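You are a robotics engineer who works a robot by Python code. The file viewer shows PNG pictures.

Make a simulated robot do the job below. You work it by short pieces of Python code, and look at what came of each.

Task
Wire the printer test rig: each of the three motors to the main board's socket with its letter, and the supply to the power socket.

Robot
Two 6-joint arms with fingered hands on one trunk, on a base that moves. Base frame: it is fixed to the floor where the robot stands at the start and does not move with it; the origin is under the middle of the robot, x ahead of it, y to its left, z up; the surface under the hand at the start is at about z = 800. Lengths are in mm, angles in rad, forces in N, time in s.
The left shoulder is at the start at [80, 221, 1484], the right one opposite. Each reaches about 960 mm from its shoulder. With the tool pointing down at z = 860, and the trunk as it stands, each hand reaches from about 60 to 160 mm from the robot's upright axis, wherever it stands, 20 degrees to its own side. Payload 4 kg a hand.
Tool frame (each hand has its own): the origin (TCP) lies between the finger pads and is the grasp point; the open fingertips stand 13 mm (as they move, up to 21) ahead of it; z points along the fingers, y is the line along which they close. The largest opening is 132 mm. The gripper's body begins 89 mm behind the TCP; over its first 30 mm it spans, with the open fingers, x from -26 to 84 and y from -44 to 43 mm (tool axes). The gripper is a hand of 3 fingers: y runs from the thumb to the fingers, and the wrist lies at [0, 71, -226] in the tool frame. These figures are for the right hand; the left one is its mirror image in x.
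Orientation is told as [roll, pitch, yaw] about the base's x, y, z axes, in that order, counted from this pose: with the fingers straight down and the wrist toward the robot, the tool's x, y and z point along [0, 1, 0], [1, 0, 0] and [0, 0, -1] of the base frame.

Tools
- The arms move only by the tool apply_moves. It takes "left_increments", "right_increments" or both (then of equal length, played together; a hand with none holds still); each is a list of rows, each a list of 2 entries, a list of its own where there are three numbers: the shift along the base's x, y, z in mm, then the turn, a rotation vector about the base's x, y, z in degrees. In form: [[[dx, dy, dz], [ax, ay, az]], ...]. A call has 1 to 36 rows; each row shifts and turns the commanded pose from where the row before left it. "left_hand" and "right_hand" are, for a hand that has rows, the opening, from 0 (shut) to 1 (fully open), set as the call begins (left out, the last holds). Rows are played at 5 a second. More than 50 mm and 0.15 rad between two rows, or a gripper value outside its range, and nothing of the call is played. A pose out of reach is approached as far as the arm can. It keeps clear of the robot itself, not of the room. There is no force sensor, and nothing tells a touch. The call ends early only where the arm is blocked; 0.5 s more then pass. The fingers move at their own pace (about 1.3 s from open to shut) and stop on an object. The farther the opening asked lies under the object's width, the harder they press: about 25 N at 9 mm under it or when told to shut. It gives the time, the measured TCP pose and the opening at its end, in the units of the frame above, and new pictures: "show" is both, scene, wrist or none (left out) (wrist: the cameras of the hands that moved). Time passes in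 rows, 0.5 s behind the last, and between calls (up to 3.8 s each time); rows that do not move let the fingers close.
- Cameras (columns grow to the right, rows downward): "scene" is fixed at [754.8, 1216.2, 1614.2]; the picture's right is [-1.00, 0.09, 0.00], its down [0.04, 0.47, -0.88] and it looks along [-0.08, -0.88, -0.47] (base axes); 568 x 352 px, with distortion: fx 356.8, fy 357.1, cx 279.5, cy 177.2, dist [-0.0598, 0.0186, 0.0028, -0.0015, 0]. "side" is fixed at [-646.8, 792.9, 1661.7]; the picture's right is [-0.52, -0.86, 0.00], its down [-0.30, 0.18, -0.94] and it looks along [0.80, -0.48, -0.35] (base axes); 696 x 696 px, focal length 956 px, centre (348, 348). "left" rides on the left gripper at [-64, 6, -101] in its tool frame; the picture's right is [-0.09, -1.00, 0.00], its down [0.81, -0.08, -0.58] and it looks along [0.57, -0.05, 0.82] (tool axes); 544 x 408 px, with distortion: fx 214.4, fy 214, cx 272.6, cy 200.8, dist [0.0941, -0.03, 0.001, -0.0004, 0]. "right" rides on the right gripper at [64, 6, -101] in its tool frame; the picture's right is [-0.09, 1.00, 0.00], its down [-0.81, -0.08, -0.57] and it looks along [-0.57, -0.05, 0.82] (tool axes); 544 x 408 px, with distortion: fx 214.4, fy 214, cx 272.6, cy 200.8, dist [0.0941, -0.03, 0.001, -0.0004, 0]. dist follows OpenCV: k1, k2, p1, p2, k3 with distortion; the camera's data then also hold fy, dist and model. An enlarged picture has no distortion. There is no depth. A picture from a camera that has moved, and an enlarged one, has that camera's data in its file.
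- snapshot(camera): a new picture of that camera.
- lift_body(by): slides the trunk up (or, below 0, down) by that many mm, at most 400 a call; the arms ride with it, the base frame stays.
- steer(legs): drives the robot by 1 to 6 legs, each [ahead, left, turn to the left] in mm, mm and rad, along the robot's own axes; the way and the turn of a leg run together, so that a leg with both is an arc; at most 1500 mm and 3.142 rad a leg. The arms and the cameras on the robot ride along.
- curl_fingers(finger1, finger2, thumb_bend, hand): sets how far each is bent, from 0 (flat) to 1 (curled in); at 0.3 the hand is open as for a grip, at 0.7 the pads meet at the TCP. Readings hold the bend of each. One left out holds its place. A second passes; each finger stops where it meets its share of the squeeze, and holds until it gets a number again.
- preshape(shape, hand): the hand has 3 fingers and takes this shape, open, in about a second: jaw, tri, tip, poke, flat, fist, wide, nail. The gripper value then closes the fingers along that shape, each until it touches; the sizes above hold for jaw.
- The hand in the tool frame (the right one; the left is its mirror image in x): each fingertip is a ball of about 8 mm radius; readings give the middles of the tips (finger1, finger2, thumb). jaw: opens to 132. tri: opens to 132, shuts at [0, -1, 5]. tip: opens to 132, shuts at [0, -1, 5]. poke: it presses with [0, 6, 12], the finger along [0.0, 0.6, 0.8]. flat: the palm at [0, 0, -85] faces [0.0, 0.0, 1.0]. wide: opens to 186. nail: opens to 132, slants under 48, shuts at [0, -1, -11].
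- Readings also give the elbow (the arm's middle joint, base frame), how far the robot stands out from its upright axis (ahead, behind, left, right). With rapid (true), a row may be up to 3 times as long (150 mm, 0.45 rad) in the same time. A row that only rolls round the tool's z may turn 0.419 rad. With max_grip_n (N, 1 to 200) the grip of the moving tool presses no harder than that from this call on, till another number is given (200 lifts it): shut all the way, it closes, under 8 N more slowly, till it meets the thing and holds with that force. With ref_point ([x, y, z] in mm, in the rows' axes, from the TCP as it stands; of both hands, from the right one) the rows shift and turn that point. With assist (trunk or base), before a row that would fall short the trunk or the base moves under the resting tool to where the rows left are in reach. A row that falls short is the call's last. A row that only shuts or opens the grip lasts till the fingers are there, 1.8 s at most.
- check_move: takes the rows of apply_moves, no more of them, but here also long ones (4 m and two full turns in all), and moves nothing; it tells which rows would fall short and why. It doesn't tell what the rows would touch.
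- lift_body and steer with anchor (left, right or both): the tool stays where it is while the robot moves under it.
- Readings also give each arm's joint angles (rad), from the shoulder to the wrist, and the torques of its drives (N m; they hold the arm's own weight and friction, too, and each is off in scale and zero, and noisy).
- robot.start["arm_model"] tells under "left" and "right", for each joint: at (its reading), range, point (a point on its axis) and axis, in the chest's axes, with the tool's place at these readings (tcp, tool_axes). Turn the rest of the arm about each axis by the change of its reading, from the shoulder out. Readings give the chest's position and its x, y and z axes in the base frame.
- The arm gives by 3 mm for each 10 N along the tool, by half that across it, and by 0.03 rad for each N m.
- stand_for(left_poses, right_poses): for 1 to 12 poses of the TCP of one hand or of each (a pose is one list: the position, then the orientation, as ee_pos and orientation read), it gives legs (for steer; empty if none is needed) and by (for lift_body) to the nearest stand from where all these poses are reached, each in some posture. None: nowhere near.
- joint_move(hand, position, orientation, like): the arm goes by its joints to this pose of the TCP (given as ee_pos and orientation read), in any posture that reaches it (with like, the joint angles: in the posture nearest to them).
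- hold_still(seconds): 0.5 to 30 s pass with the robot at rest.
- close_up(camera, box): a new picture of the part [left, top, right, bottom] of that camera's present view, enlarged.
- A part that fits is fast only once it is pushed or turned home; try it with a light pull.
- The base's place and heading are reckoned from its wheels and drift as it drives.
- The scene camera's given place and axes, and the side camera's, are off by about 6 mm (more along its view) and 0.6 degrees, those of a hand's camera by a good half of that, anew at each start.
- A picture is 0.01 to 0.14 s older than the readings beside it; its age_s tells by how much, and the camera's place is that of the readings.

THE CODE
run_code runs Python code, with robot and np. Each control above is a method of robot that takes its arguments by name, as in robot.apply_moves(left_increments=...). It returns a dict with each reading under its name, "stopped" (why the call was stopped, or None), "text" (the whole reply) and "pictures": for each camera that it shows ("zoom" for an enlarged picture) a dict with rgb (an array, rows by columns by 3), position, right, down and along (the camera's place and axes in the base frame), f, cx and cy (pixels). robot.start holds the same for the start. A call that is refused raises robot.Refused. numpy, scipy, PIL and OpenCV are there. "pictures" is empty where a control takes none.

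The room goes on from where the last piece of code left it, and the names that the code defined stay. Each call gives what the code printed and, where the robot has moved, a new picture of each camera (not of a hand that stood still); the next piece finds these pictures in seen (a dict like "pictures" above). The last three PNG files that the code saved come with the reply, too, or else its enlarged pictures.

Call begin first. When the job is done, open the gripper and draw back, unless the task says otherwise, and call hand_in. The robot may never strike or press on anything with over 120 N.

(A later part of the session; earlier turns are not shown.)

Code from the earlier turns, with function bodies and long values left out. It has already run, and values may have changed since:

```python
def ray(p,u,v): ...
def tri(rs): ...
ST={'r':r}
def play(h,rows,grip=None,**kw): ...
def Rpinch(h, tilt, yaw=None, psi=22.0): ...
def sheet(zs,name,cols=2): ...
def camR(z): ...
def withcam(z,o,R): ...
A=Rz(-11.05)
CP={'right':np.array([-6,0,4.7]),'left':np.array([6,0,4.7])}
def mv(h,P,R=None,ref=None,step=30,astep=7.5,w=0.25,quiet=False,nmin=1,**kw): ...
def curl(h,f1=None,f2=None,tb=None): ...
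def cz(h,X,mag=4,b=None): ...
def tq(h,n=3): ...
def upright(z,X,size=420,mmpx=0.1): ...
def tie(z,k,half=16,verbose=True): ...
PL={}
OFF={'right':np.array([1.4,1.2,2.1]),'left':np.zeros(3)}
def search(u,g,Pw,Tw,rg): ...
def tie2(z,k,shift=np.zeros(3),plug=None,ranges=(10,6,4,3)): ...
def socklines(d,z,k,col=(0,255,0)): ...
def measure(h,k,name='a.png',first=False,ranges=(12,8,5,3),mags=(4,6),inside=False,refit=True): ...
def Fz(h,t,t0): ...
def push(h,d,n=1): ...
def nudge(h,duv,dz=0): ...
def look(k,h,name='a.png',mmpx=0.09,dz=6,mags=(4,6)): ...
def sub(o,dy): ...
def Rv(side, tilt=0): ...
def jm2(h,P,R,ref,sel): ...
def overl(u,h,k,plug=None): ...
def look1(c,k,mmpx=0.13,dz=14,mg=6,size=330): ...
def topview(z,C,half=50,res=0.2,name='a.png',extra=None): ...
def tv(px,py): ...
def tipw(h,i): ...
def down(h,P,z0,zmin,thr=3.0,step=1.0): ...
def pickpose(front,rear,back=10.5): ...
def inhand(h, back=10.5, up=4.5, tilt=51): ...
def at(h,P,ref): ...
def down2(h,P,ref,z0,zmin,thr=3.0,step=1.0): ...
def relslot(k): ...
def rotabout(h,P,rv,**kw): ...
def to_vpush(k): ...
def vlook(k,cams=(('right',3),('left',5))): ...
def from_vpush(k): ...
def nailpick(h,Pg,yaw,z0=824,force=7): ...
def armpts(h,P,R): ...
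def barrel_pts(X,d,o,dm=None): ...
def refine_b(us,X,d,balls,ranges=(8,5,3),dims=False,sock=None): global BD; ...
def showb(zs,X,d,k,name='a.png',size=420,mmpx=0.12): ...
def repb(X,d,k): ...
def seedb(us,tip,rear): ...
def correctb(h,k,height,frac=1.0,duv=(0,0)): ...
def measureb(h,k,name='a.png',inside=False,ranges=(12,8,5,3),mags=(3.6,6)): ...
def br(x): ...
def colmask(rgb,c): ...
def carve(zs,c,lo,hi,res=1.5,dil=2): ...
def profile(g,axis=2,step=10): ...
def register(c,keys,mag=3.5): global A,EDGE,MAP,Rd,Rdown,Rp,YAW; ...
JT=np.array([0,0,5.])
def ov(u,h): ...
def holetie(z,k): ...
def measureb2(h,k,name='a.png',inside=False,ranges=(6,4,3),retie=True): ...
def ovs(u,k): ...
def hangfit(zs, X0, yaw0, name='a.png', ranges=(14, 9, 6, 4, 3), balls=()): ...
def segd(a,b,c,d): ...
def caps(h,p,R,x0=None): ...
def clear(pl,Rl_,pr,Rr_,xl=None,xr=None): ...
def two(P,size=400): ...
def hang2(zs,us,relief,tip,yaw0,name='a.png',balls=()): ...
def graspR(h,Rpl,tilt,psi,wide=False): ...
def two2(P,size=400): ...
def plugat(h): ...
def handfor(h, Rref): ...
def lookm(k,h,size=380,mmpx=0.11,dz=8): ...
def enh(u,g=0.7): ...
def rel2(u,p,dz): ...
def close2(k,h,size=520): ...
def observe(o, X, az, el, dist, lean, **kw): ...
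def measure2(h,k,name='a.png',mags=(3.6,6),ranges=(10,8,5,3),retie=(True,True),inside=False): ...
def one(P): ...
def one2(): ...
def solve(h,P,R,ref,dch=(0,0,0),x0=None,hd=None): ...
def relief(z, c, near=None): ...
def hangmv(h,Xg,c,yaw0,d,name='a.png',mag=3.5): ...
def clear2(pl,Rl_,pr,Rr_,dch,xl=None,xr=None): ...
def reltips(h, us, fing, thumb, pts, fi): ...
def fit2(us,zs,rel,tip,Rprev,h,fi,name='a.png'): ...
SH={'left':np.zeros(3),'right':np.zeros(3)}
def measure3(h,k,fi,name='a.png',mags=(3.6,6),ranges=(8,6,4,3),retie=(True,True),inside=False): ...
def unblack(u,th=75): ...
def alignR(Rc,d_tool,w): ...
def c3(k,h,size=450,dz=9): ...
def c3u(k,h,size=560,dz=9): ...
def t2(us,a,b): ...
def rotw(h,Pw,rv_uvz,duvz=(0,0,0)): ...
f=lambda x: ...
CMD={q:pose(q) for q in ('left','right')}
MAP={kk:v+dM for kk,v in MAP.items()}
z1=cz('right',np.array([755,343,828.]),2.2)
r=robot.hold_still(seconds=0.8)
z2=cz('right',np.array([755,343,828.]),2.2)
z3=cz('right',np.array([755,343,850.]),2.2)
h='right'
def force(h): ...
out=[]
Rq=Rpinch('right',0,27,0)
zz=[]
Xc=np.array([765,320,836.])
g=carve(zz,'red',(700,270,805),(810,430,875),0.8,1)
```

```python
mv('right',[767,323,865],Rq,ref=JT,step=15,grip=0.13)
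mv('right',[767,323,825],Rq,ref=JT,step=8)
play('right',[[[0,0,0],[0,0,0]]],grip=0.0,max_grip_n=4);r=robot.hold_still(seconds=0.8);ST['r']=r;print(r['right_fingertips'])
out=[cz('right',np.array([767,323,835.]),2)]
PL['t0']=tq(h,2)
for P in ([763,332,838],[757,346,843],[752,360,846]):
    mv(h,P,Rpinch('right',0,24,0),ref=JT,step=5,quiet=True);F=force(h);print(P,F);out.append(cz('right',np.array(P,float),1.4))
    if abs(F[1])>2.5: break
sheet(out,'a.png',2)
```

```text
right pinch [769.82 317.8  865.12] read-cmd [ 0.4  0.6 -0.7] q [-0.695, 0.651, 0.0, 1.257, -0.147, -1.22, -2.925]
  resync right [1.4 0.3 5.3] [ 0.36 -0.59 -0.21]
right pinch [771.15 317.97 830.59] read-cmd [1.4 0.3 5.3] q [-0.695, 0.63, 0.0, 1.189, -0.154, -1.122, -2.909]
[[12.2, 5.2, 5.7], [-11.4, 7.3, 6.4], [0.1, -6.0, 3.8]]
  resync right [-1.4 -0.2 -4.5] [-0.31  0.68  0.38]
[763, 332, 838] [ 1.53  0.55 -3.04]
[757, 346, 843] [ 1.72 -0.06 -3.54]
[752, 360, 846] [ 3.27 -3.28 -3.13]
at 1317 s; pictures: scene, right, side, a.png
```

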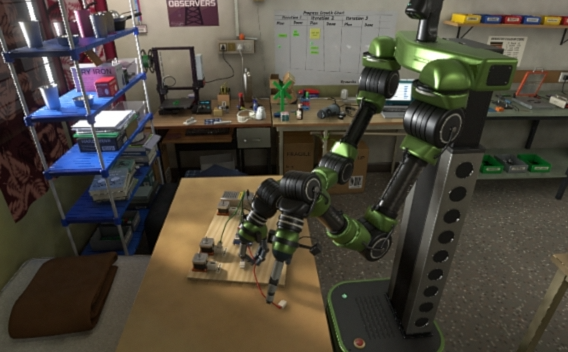

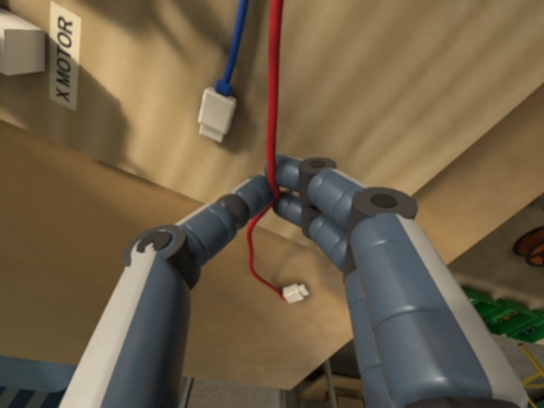

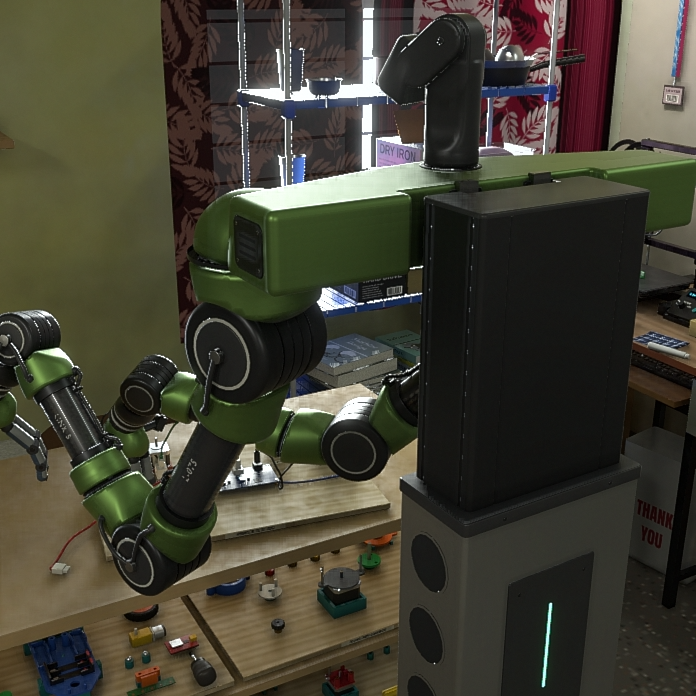

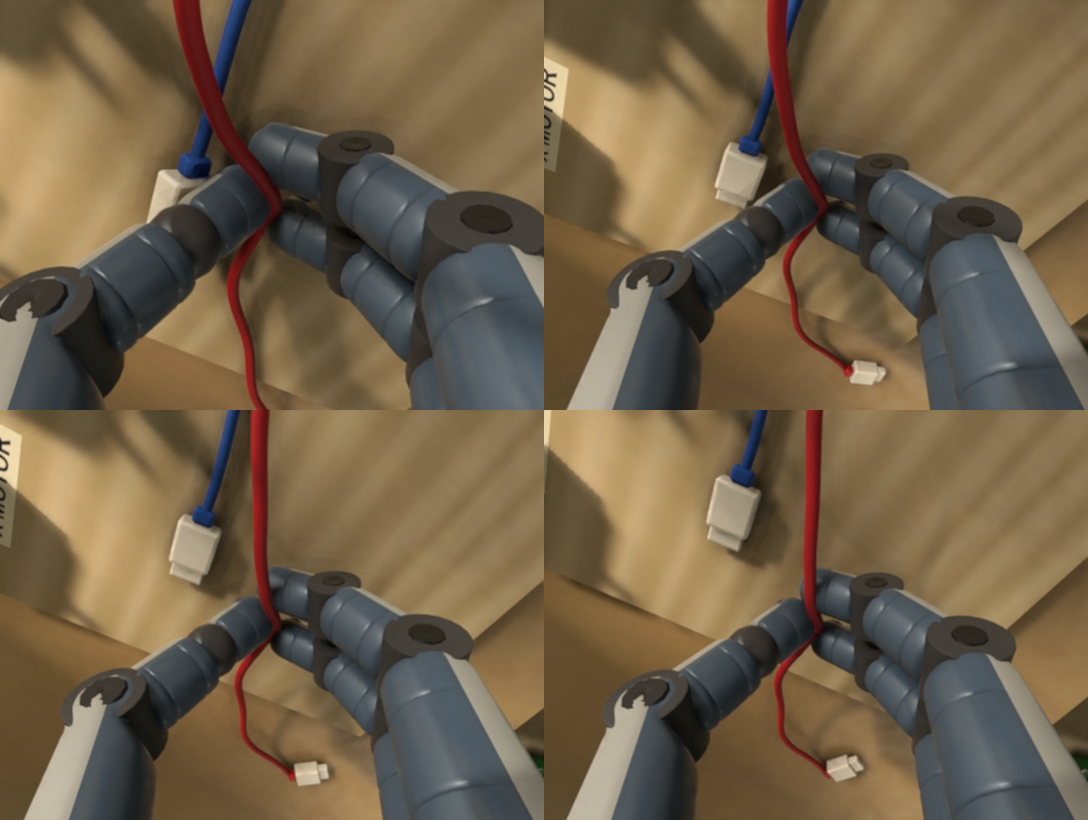

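```python
Rq=Rpinch('right',0,22,0)
mv(h,[758,338,850],Rq,ref=JT,step=6,quiet=True)
mv(h,[765,312,885],Rq,ref=JT,step=6,quiet=True)
mv(h,[768,298,915],Rq,ref=JT,step=6,quiet=True)
mv('left',[700,560,1000],ref=JT,step=25,quiet=True)
sheet([cz('right',np.array([750,350,870.]),1.1),cz('scene',np.array([760,320,850.]),4),cz('scene',MAP['bX']+[0,0,15],14),cz('left',np.array([740,380,850.]),1.5)],'a.png',2)
```

```text
at 1323 s; pictures: scene, right, left, side, a.png
```

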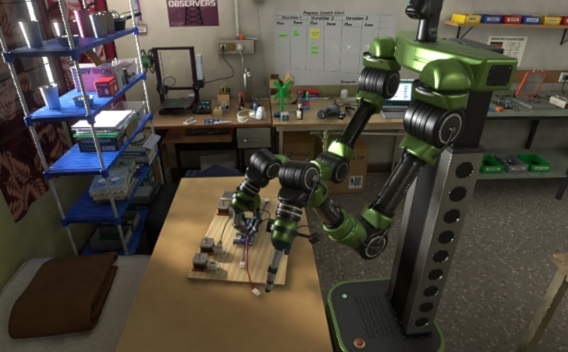

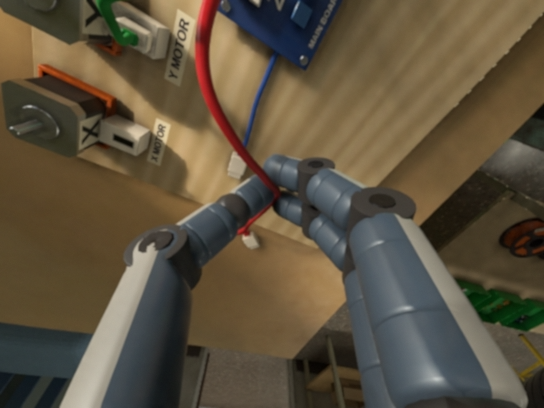

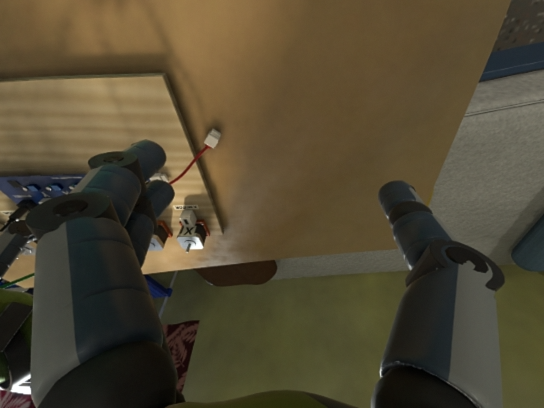

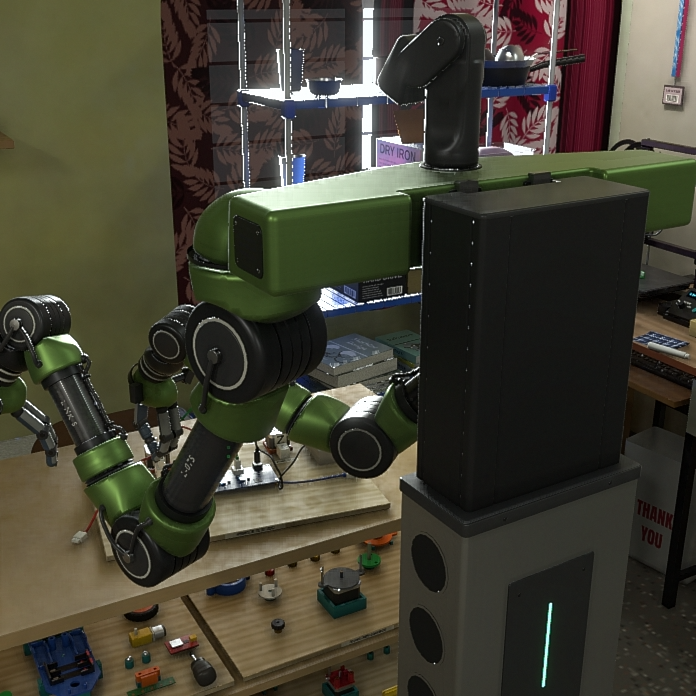

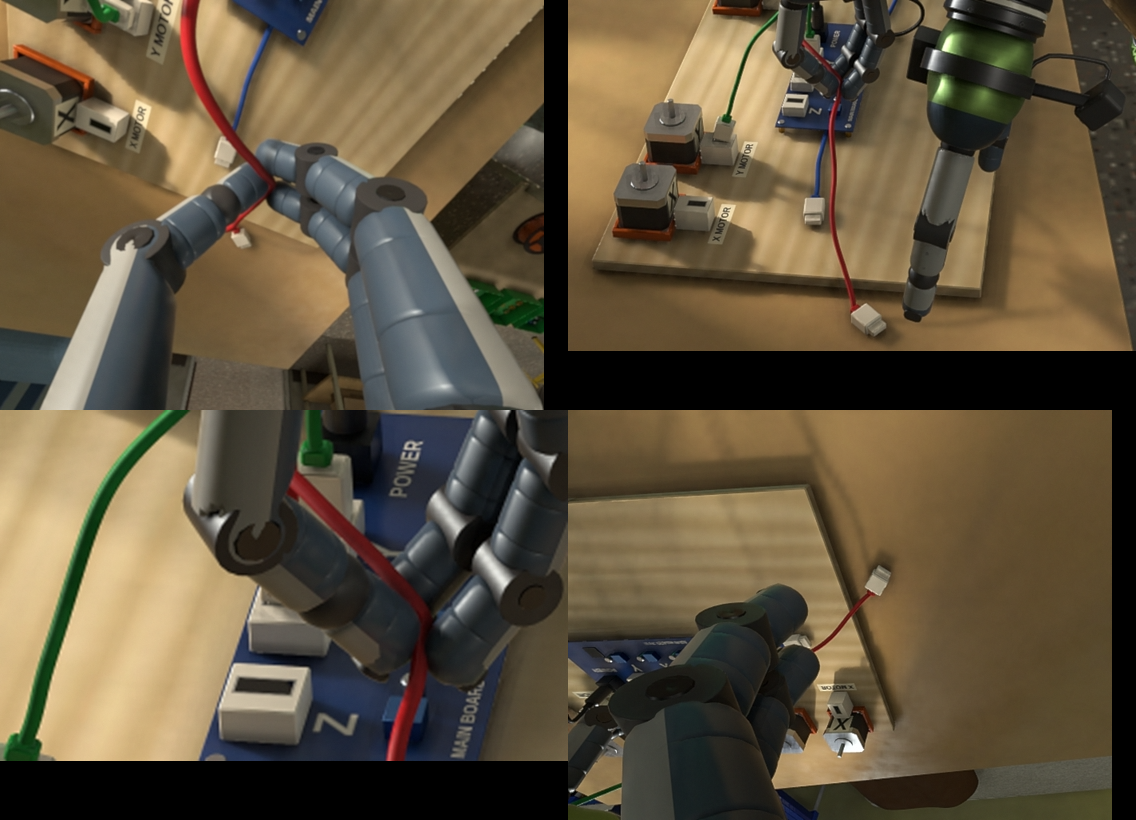

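```python
mv(h,[768,298,905],Rq,ref=JT,step=6,quiet=True)
play('right',[[[0,0,0],[0,0,0]]],grip=0.4,max_grip_n=200);robot.hold_still(seconds=1)
Rq=Rpinch('right',0,12,0);zz=[];Xc=np.array([770,340,860.])
for P in ([748,305,935],[783,312,935]):
    mv('right',P,Rq,ref=JT,step=20,quiet=True);robot.hold_still(seconds=0.5);zz.append(cz('right',Xc,1.2))
g=carve(zz,'red',(700,260,800),(820,480,925),1,1);profile(g,1,10)
mv('right',[700,250,960],Rpinch('right',10,10,0),ref=JT,step=20,quiet=True)
z=cz('scene',MAP['bX']+[0,0,15],14);z2=cz('right',MAP['bX']+[0,0,10],5)
sheet(zz+[z,z2],'a.png')
```

```text
[785. 265. 873.] [1.2 2.8 9. ] 991
[784. 275. 870.] [1.6 3.  8.5] 989
[781. 285. 865.] [2.5 2.9 9.2] 1219
[774. 294. 859.] [2.9 2.9 9.2] 1238
[768. 305. 853.] [3.3 2.9 9. ] 1239
[760.  315.  846.5] [3.6 2.9 9. ] 1322
[753. 324. 839.] [ 2.3  2.8 10.3] 1384
[752. 335. 837.] [ 2.   2.9 11.7] 1306
[753. 345. 835.] [ 2.3  2.9 10.7] 1368
[754.  354.5 830. ] [ 2.2  2.9 11.5] 1406
[754.  364.5 828. ] [ 1.8  2.9 11.9] 1394
[754. 375. 828.] [ 1.5  2.9 12.2] 1495
[754. 385. 827.] [ 2.1  2.9 13.6] 1820
[755.  395.  826.5] [ 2.8  2.9 13.8] 2148
[756. 404. 826.] [ 3.2  2.9 13.4] 2259
[758. 415. 824.] [ 3.2  2.9 13.6] 2264
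[759. 424. 824.] [ 2.6  2.9 13.3] 2197
[760. 434. 823.] [ 2.   2.9 12.2] 2042
[759. 444. 822.] [ 1.6  2.9 11.4] 1870
[759. 454. 820.] [ 1.3  2.9 12.2] 1734
[758. 464. 820.] [ 1.3  2.9 12.3] 1564
[757. 474. 819.] [ 1.4  2.9 11.4] 1319
at 1330 s; pictures: scene, right, side, a.png
```

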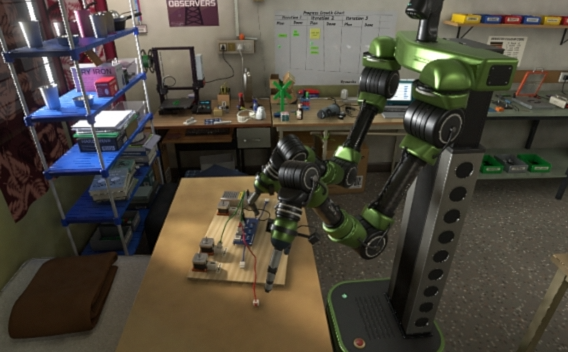

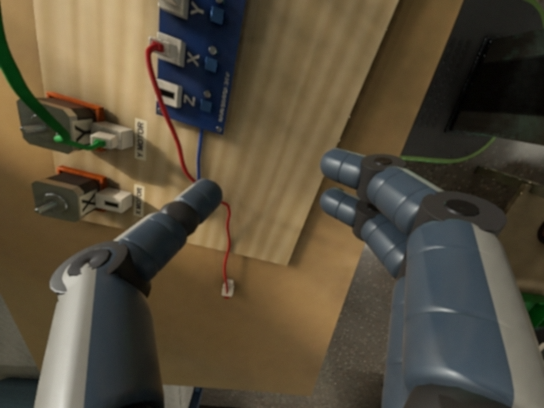

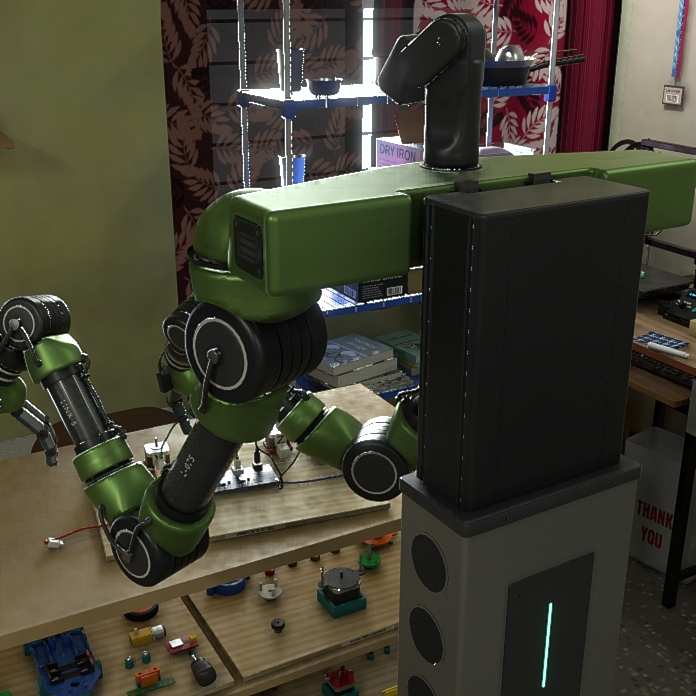

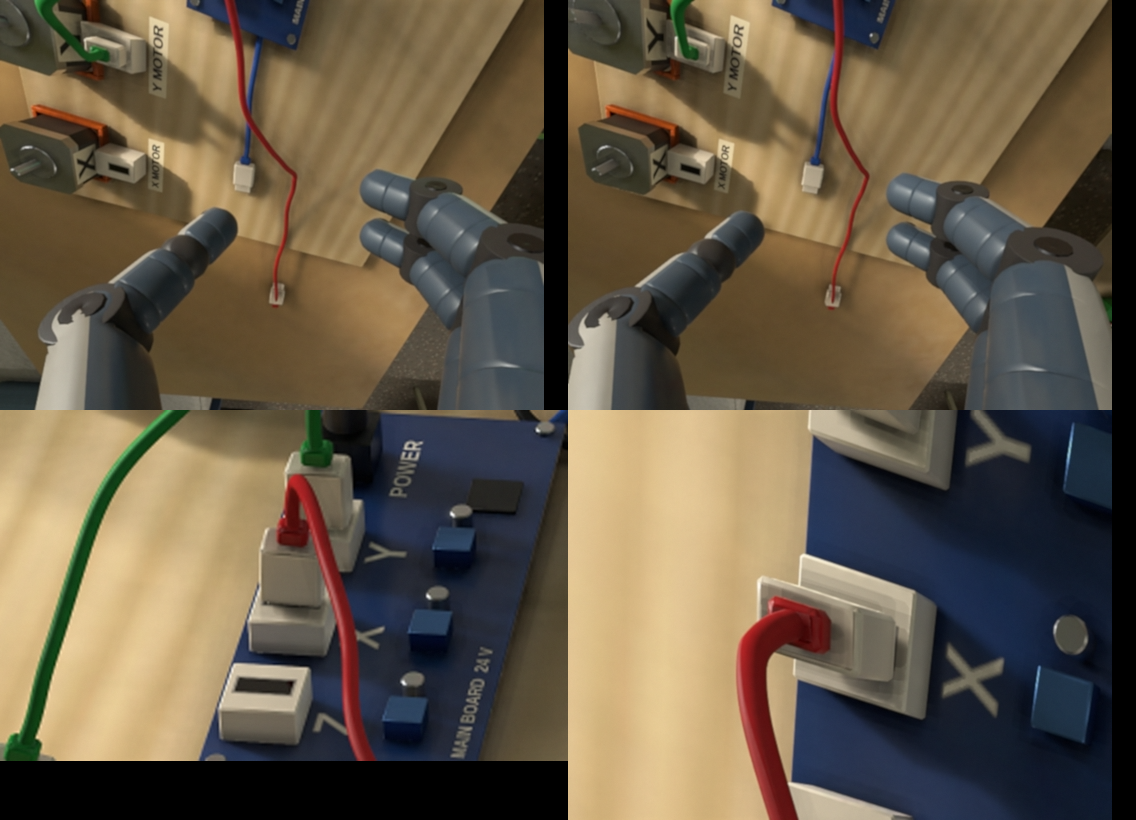

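```python
Rq=Rpinch('right',0,0,0);zz=[];Xc=np.array([755,390,828.])
print(solve('right',[755,385,823],Rq,JT))
mv('left',[720,620,1010],ref=JT,step=25,quiet=True)
for P in ([735,380,870],[775,380,870]):
    mv('right',P,Rq,ref=JT,step=20,quiet=True,grip=0.5);robot.hold_still(seconds=0.5);zz.append(cz('right',Xc,1.6))
g=carve(zz,'red',(730,330,800),(790,520,860),0.7,1);profile(g,1,10)
print('blue relief',tri([ray(z,*relief(z,'blue')) for z in zz]))
sheet(zz,'a.png')
```

```text
[-0.83  0.84  0.79 -0.53 -1.16 -2.23]
[750.3 334.9 831.5] [0.9 3.1 6.1] 2006
[751.  345.4 828. ] [1.  2.8 6.3] 1955
[752.4 355.2 826.6] [1.  2.8 6.3] 1977
[753.1 365.  824.5] [0.9 3.  6.4] 2162
[753.1 375.5 821.7] [1.  2.8 6.2] 1985
[753.1 385.3 819.6] [1.  2.8 6.7] 2166
[752.4 395.1 817.5] [1.  3.  7.1] 2645
[753.8 405.6 816.8] [1.2 2.8 7.9] 2855
[755.2 415.4 816.1] [1.5 2.8 8. ] 3170
[757.3 424.5 816.8] [1.3 2.8 8.3] 3110
[758.7 435.  817.5] [1.1 3.  8. ] 3157
[759.4 444.8 817.5] [1.2 2.8 7.9] 2920
[758.7 454.6 817.5] [1.4 2.8 7.7] 2918
[758.  465.1 816.1] [1.6 3.  7.1] 2829
[756.6 474.9 816.1] [1.5 2.8 9.6] 2427
[755.9 485.4 816.8] [1.3 2.8 9.2] 2378
[755.9 494.5 818.2] [1.5 2.8 7.7] 2136
[755.9 504.3 814.7] [2.1 3.  4.8] 1682
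[756.6 514.8 807. ] [1.9 2.8 3. ] 1140
blue relief (array([791.41, 324.11, 820.62]), [0.02, 0.02])
at 1336 s; pictures: scene, right, left, side, a.png
```

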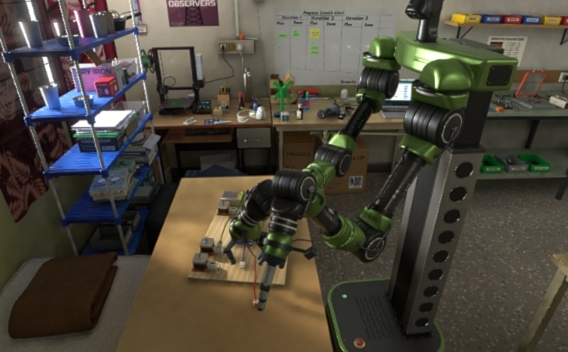

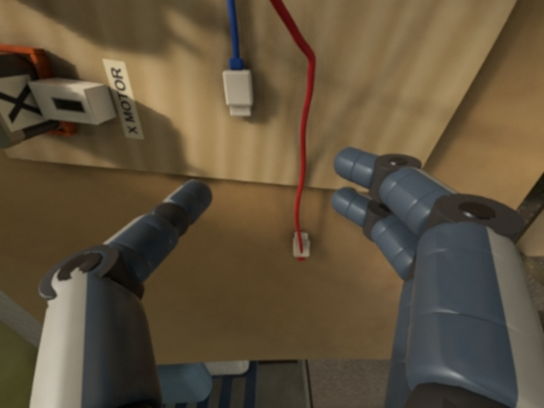

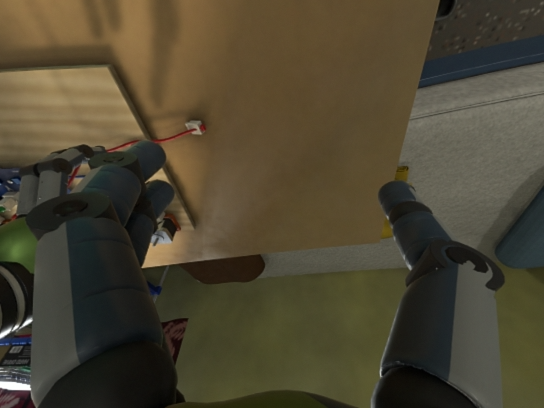

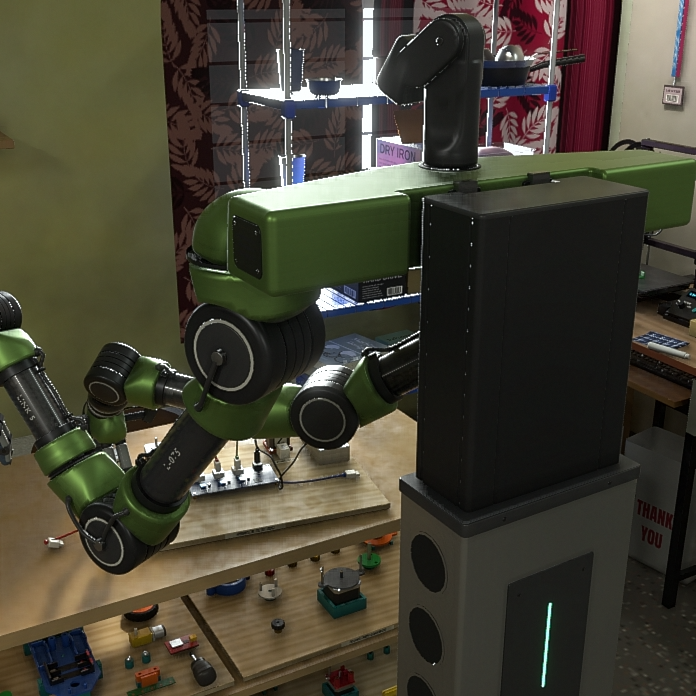

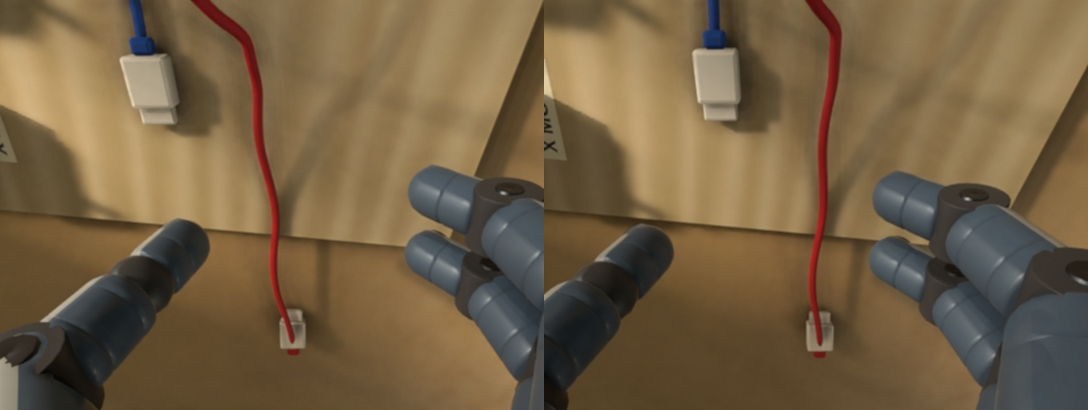

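```python
Rq=Rpinch('right',0,0,0)
mv('right',[752,351,850],Rq,ref=JT,step=15,grip=0.1);robot.hold_still(seconds=0.5)
mv('right',[752,351,823],Rq,ref=JT,step=7)
out=[cz('right',np.array([752,351,828.]),2.2)]
play('right',[[[0,0,0],[0,0,0]]],grip=0.0,max_grip_n=4);r=robot.hold_still(seconds=0.8);ST['r']=r;print(r['right_fingertips'])
out.append(cz('right',np.array([752,351,828.]),2.2))
mv('right',[752,338,860],Rq,ref=JT,step=6)
out.append(cz('right',np.array([752,340,860.]),2.2));sheet(out,'a.png',3)
```

```text
right pinch [752.13 344.85 850.51] read-cmd [ 0.5 -0.6  0.8] q [-0.794, 0.716, 0.0, 1.098, -0.492, -1.309, -2.356]
right pinch [752.25 344.85 823.35] read-cmd [ 1.  -0.6  0.2] q [-0.792, 0.707, 0.0, 1.035, -0.497, -1.241, -2.318]
[[12.4, 4.1, 6.6], [-11.9, 6.7, 5.7], [0.2, -7.8, 4.9]]
right pinch [752.23 332.   859.93] read-cmd [ 0.9  0.  -1.5] q [-0.778, 0.688, 0.0, 1.175, -0.475, -1.342, -2.389]
at 1343 s; pictures: scene, right, side, a.png
```

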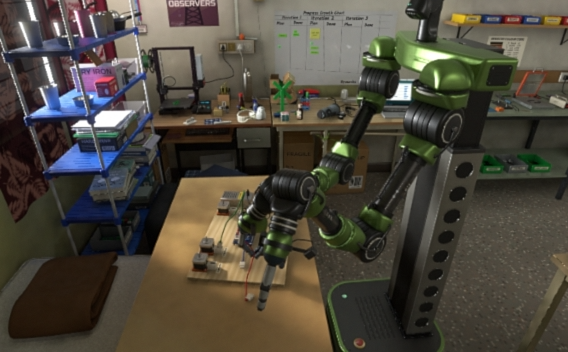

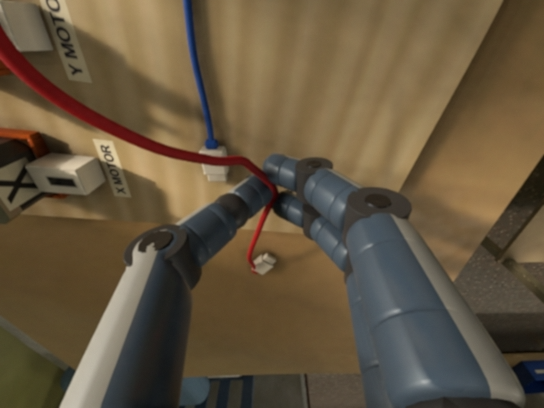

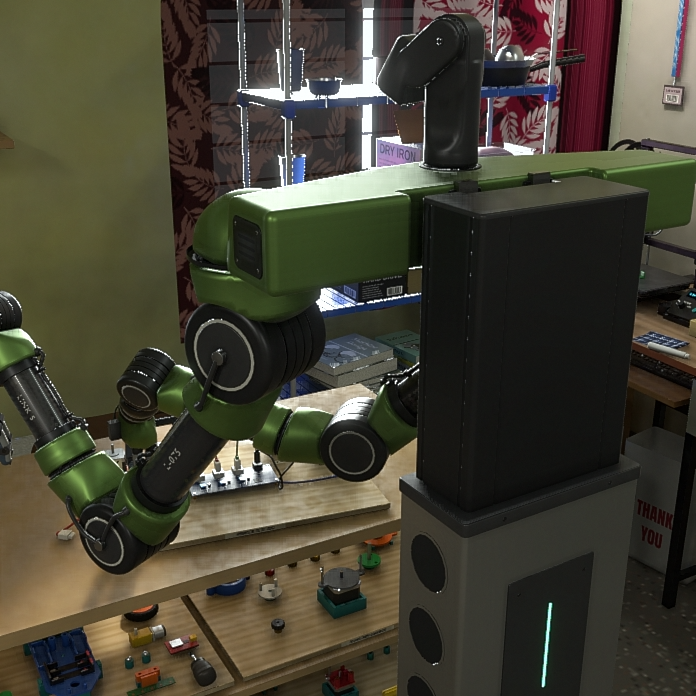

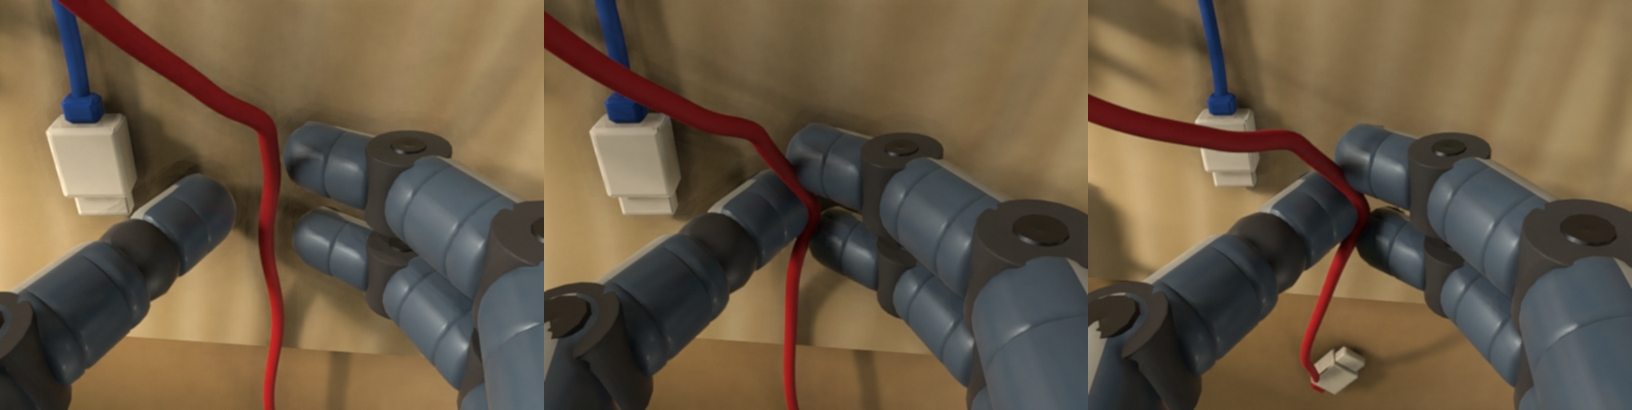

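```python
bx=MAP['bX']+[0,0,24]
for P in ([750,330,920],[748,305,972],[748,280,1002]):
    print(np.linalg.norm(P-bx));mv('right',P,Rq,ref=JT,step=7,quiet=True)
robot.hold_still(seconds=1.5)
sheet([cz('right',np.array([750,320,900.]),1.1),cz('scene',np.array([770,290,910.]),4)],'a.png',2);print(ST['r']['right_joint angles'])
```

```text
176.56239682331724
183.07585141057845
188.19768708948652
[-0.709, 0.733, 0.0, 1.539, -0.426, -1.686, -2.623]
at 1351 s; pictures: scene, right, side, a.png
```

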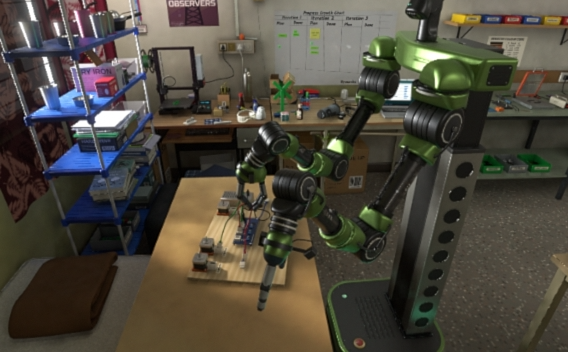

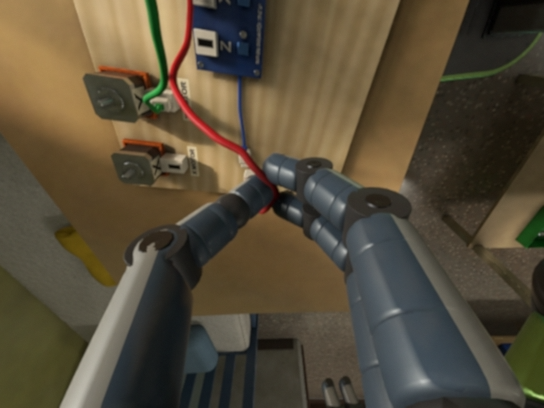

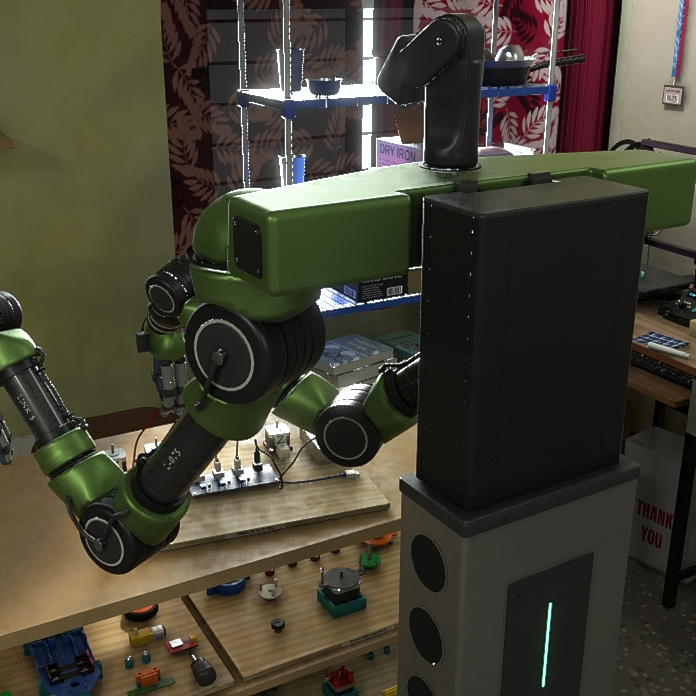

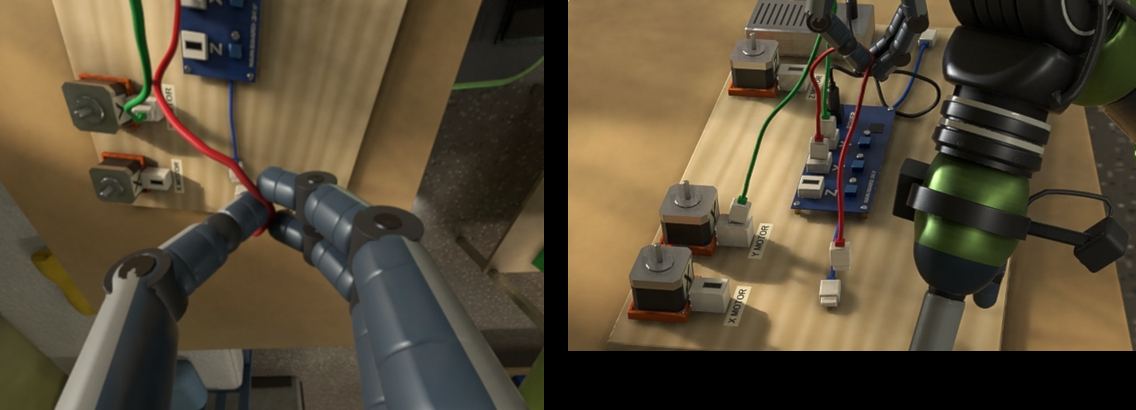

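```python
mv('right',[748,264,1016],Rq,ref=JT,step=7,quiet=True)
h='left';k='mX';OFF['left']=np.zeros(3)
curl('left',0.55,0.55,0.55);curl('left',0.55,0.55,0.55)
Rg=Rpinch('left',-30,82,30);Xg=np.array([778,320,872.])
for P in ([715,420,930],[735,330,890],Xg):print(clear(np.array(P)-Rg@CP['left'],Rg,*CMD['right']))
mv('left',[700,430,930],Rg,step=25)
mv('left',[732,330,888],Rg,step=15);robot.hold_still(seconds=1)
sheet([cz('left',Xg,1.5),cz('scene',Xg,6)],'a.png',2)
```

```text
left tips [[-11.5, 33.5, 5.6], [12.3, 33.9, 6.2], [-0.3, -34.3, 4.2]] [0.54, 0.54, 0.55]
left tips [[-11.8, 33.1, 5.2], [12.0, 32.4, 6.6], [-0.3, -34.3, 4.2]] [0.55, 0.55, 0.55]
([(103, 'wrist', 'fore'), (106, 'fing', 'fing')], [0.1, -0.03, 2.29, -0.42, -1.29, -2.24], [-0.69, 0.74, 1.56, -0.42, -1.71, -2.65])
([(30, 'palm', 'fing'), (34, 'wrist', 'fing')], [-0.17, -0.03, 2.15, -0.65, -1.29, -1.97], [-0.69, 0.74, 1.56, -0.42, -1.71, -2.65])
([(-3, 'wrist', 'fing'), (11, 'palm', 'fing')], [-0.18, 0.06, 1.99, -0.67, -1.24, -1.93], [-0.69, 0.74, 1.56, -0.42, -1.71, -2.65])
left pinch [700.22 429.83 930.08] read-cmd [ 0.87 -0.72  0.33] q [0.126, -0.068, 0.0, 2.344, -0.4, -1.299, -2.269]
left pinch [732.05 330.2  887.93] read-cmd [ 0.17  0.78 -0.27] q [-0.187, -0.04, 0.0, 2.168, -0.67, -1.3, -1.962]
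at 1361 s; pictures: scene, right, left, side, a.png
```

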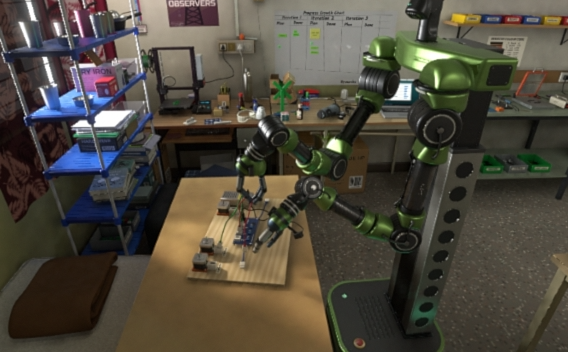

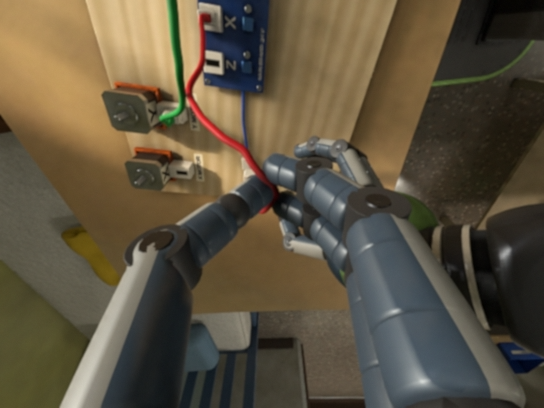

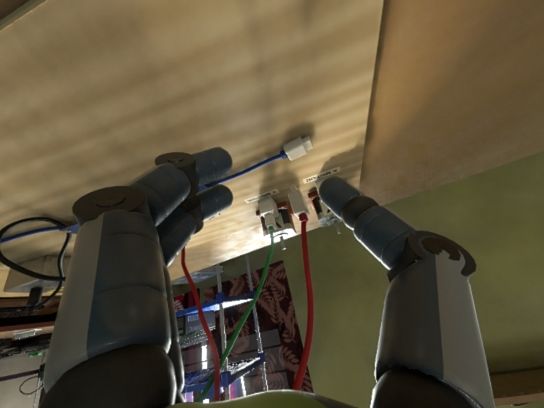

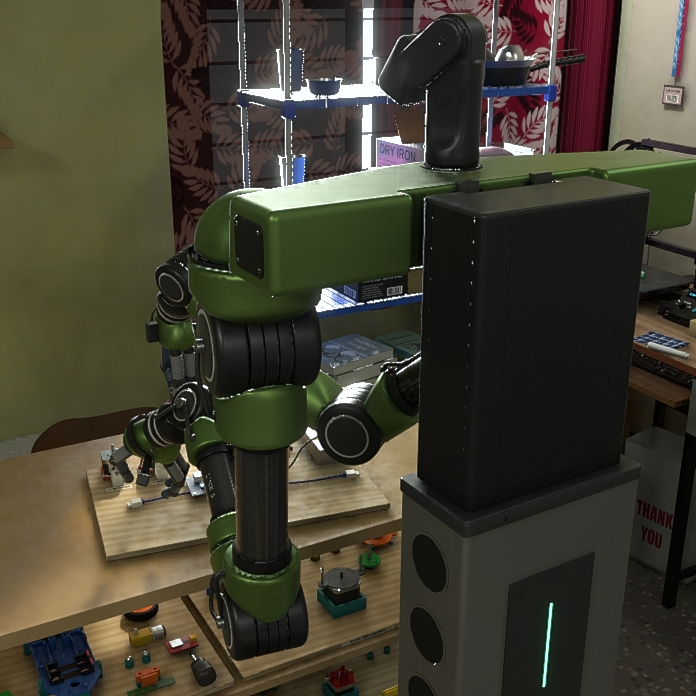

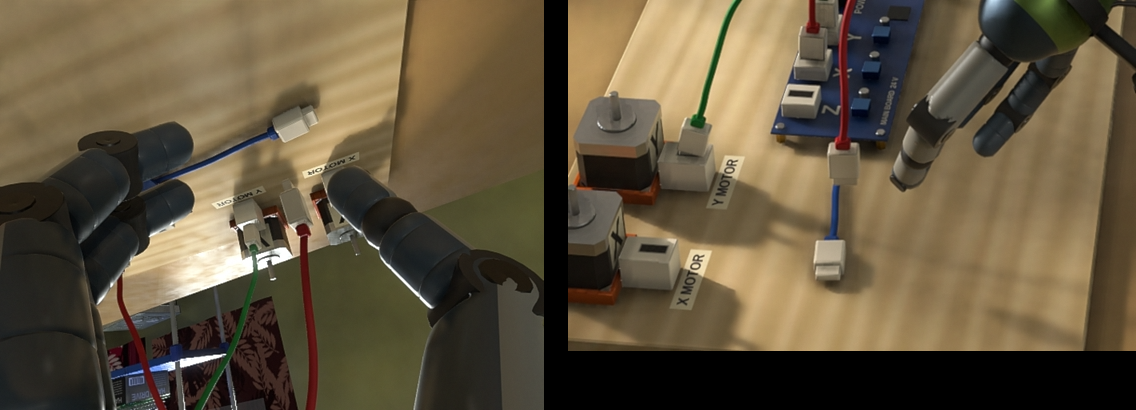

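```python
zt=cz('scene',MAP['mX'],14);SH['scene']=tie(zt,'mX',half=30)['position']-zt['position']
zt=cz('left',MAP['mX'],6)
zs=[cz('left',Xg,5),cz('scene',Xg,14)];zs[1]=withcam(zs[1],zs[1]['position']+SH['scene'],camR(zs[1]))
T0,e=tri([ray(z,*relief(z,'red',Xg+[0,10,15])) for z in zs]);print(T0,e)
us=[upright(z,T0-[0,0,12],500,0.11) for z in zs];sheet([enh(u) for u in us],'a.png')
for ln in (30,35,40):
  for tl in (0,-15):
    Rg=Rpinch('left',-ln,84,30);Rr_=Rpinch('right',tl,0,0);print(ln,tl,clear(T0-[0,0,9]-Rg@CP['left'],Rg,np.array([748,264,1016])-Rr_@JT,Rr_)[0])
```

```text
tie mX 0.98 [ 3.96  6.62 -6.89]
[785.89 329.06 888.65] [0.44, 0.44]
30 0 [(-6, 'wrist', 'fing'), (6, 'fore', 'fing')]
30 -15 [(0, 'wrist', 'fing'), (9, 'fore', 'fing')]
35 0 [(6, 'wrist', 'fing'), (19, 'palm', 'fing')]
35 -15 [(12, 'wrist', 'fing'), (23, 'fore', 'fing')]
40 0 [(19, 'wrist', 'fing'), (28, 'palm', 'fing')]
40 -15 [(25, 'wrist', 'fing'), (34, 'wrist', 'tip')]
at 1361 s; pictures: a.png
```

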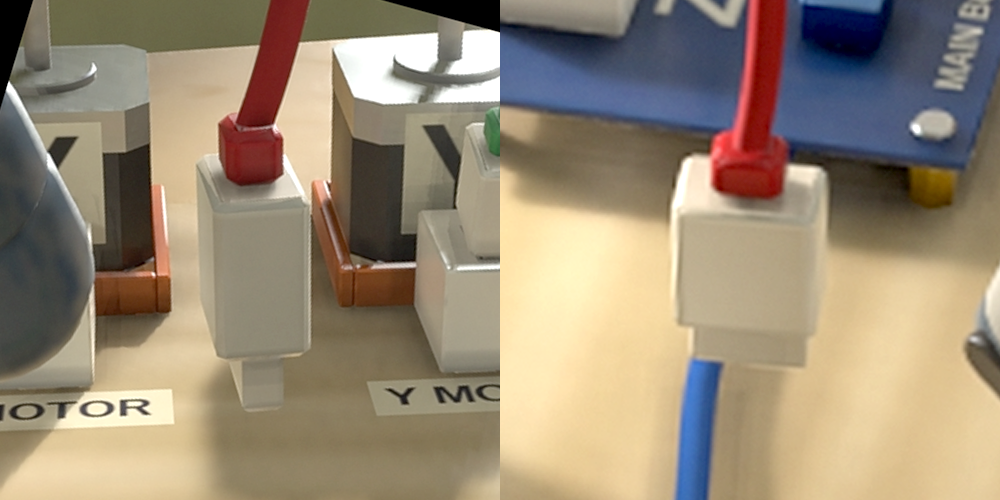

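```python
mv('right',[748,264,1016],Rpinch('right',-10,0,0),ref=JT,astep=2,quiet=True);robot.hold_still(seconds=2)
zs=[cz('left',T0-[0,0,10],5),cz('scene',T0-[0,0,5],14)];zs[1]=withcam(zs[1],zs[1]['position']+SH['scene'],camR(zs[1]))
T0,e=tri([ray(z,*relief(z,'red',T0)) for z in zs]);print(T0,e)
X,R,yw=hangfit(zs,T0-[0,0,21],87,'a.png',ranges=(14,9,6,4,3))
Rg=graspR('left',R,35,30,wide=True);Pg=X-R[:,1]*14
print(clear(Pg-Rg@CP['left'],Rg,*CMD['right']))
```

```text
[786.5  332.72 893.14] [0.13, 0.13]
edges [123, 144] median res px 0.46 
X [786.62 333.12 872.9 ] normal yaw 93.2 axis [ 0.04 -0.02 -1.  ]
([(2, 'wrist', 'fing'), (15, 'fore', 'fing')], [-0.22, 0.06, 1.98, -0.86, -1.29, -1.67], [-0.63, 0.68, 1.66, -0.27, -1.67, -2.58])
at 1364 s; pictures: scene, right, side, a.png
```

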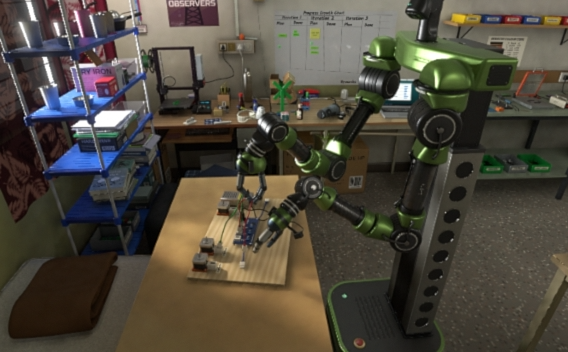

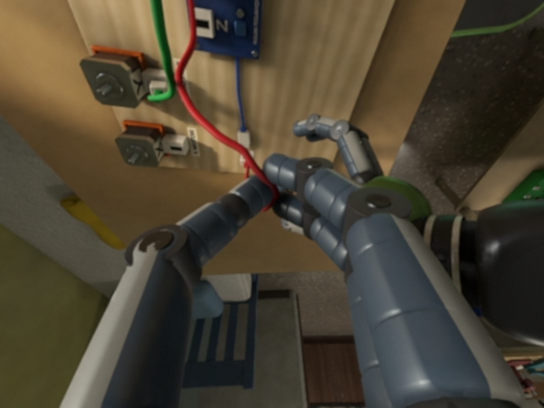

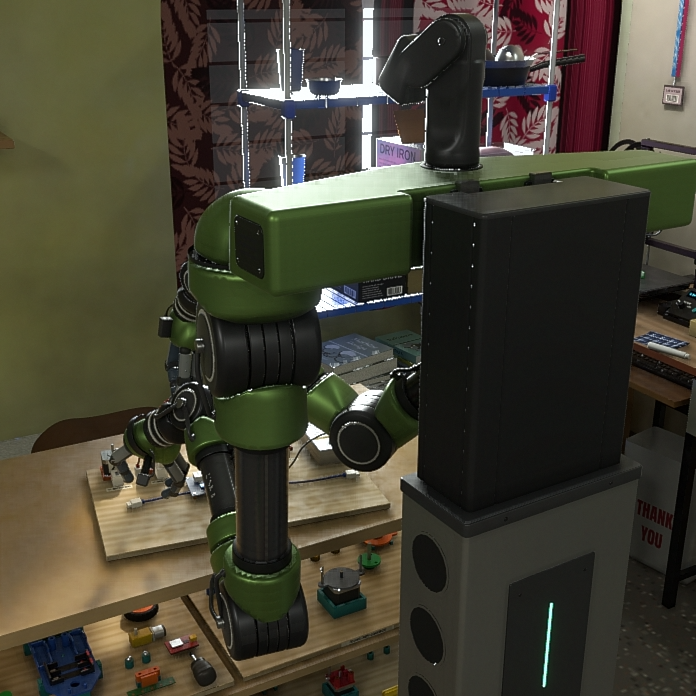

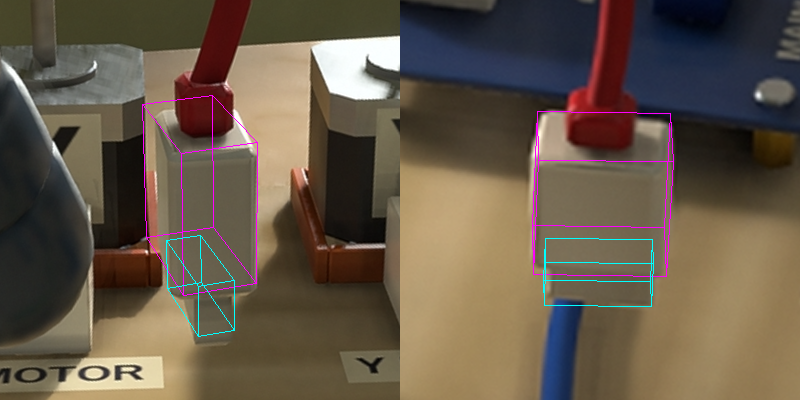

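```python
Rg=Rpinch('left',-35,82,30);Pg=np.array([786.5,333,886.5])
print(clear(Pg-Rg@CP['left'],Rg,*CMD['right'])[0])
mv('left',Pg+[-25,3,2],Rg,step=10,quiet=True);mv('left',Pg,Rg,step=6)
curl('left',None,0.635,0.645)
zs=[cz('left',Pg,3),cz('scene',Pg,12)];zs[1]=withcam(zs[1],zs[1]['position']+SH['scene'],camR(zs[1]))
us=[upright(zs[0],Pg,600,0.11),upright(zs[1],Pg,600,0.13)];sheet([ov(dict(u,rgb=enh(u)),'left') for u in us],'a.png')
```

```text
[(16, 'wrist', 'fing'), (26, 'fore', 'fing')]
left pinch [786.35 332.7  886.29] read-cmd [-0.63 -1.24 -0.87] q [-0.154, 0.038, 0.0, 2.032, -0.677, -1.166, -1.894]
left tips [[-11.8, 33.1, 5.2], [11.7, 20.0, 5.7], [0.1, -19.1, 4.4]] [0.55, 0.63, 0.64]
at 1368 s; pictures: scene, left, side, a.png
```

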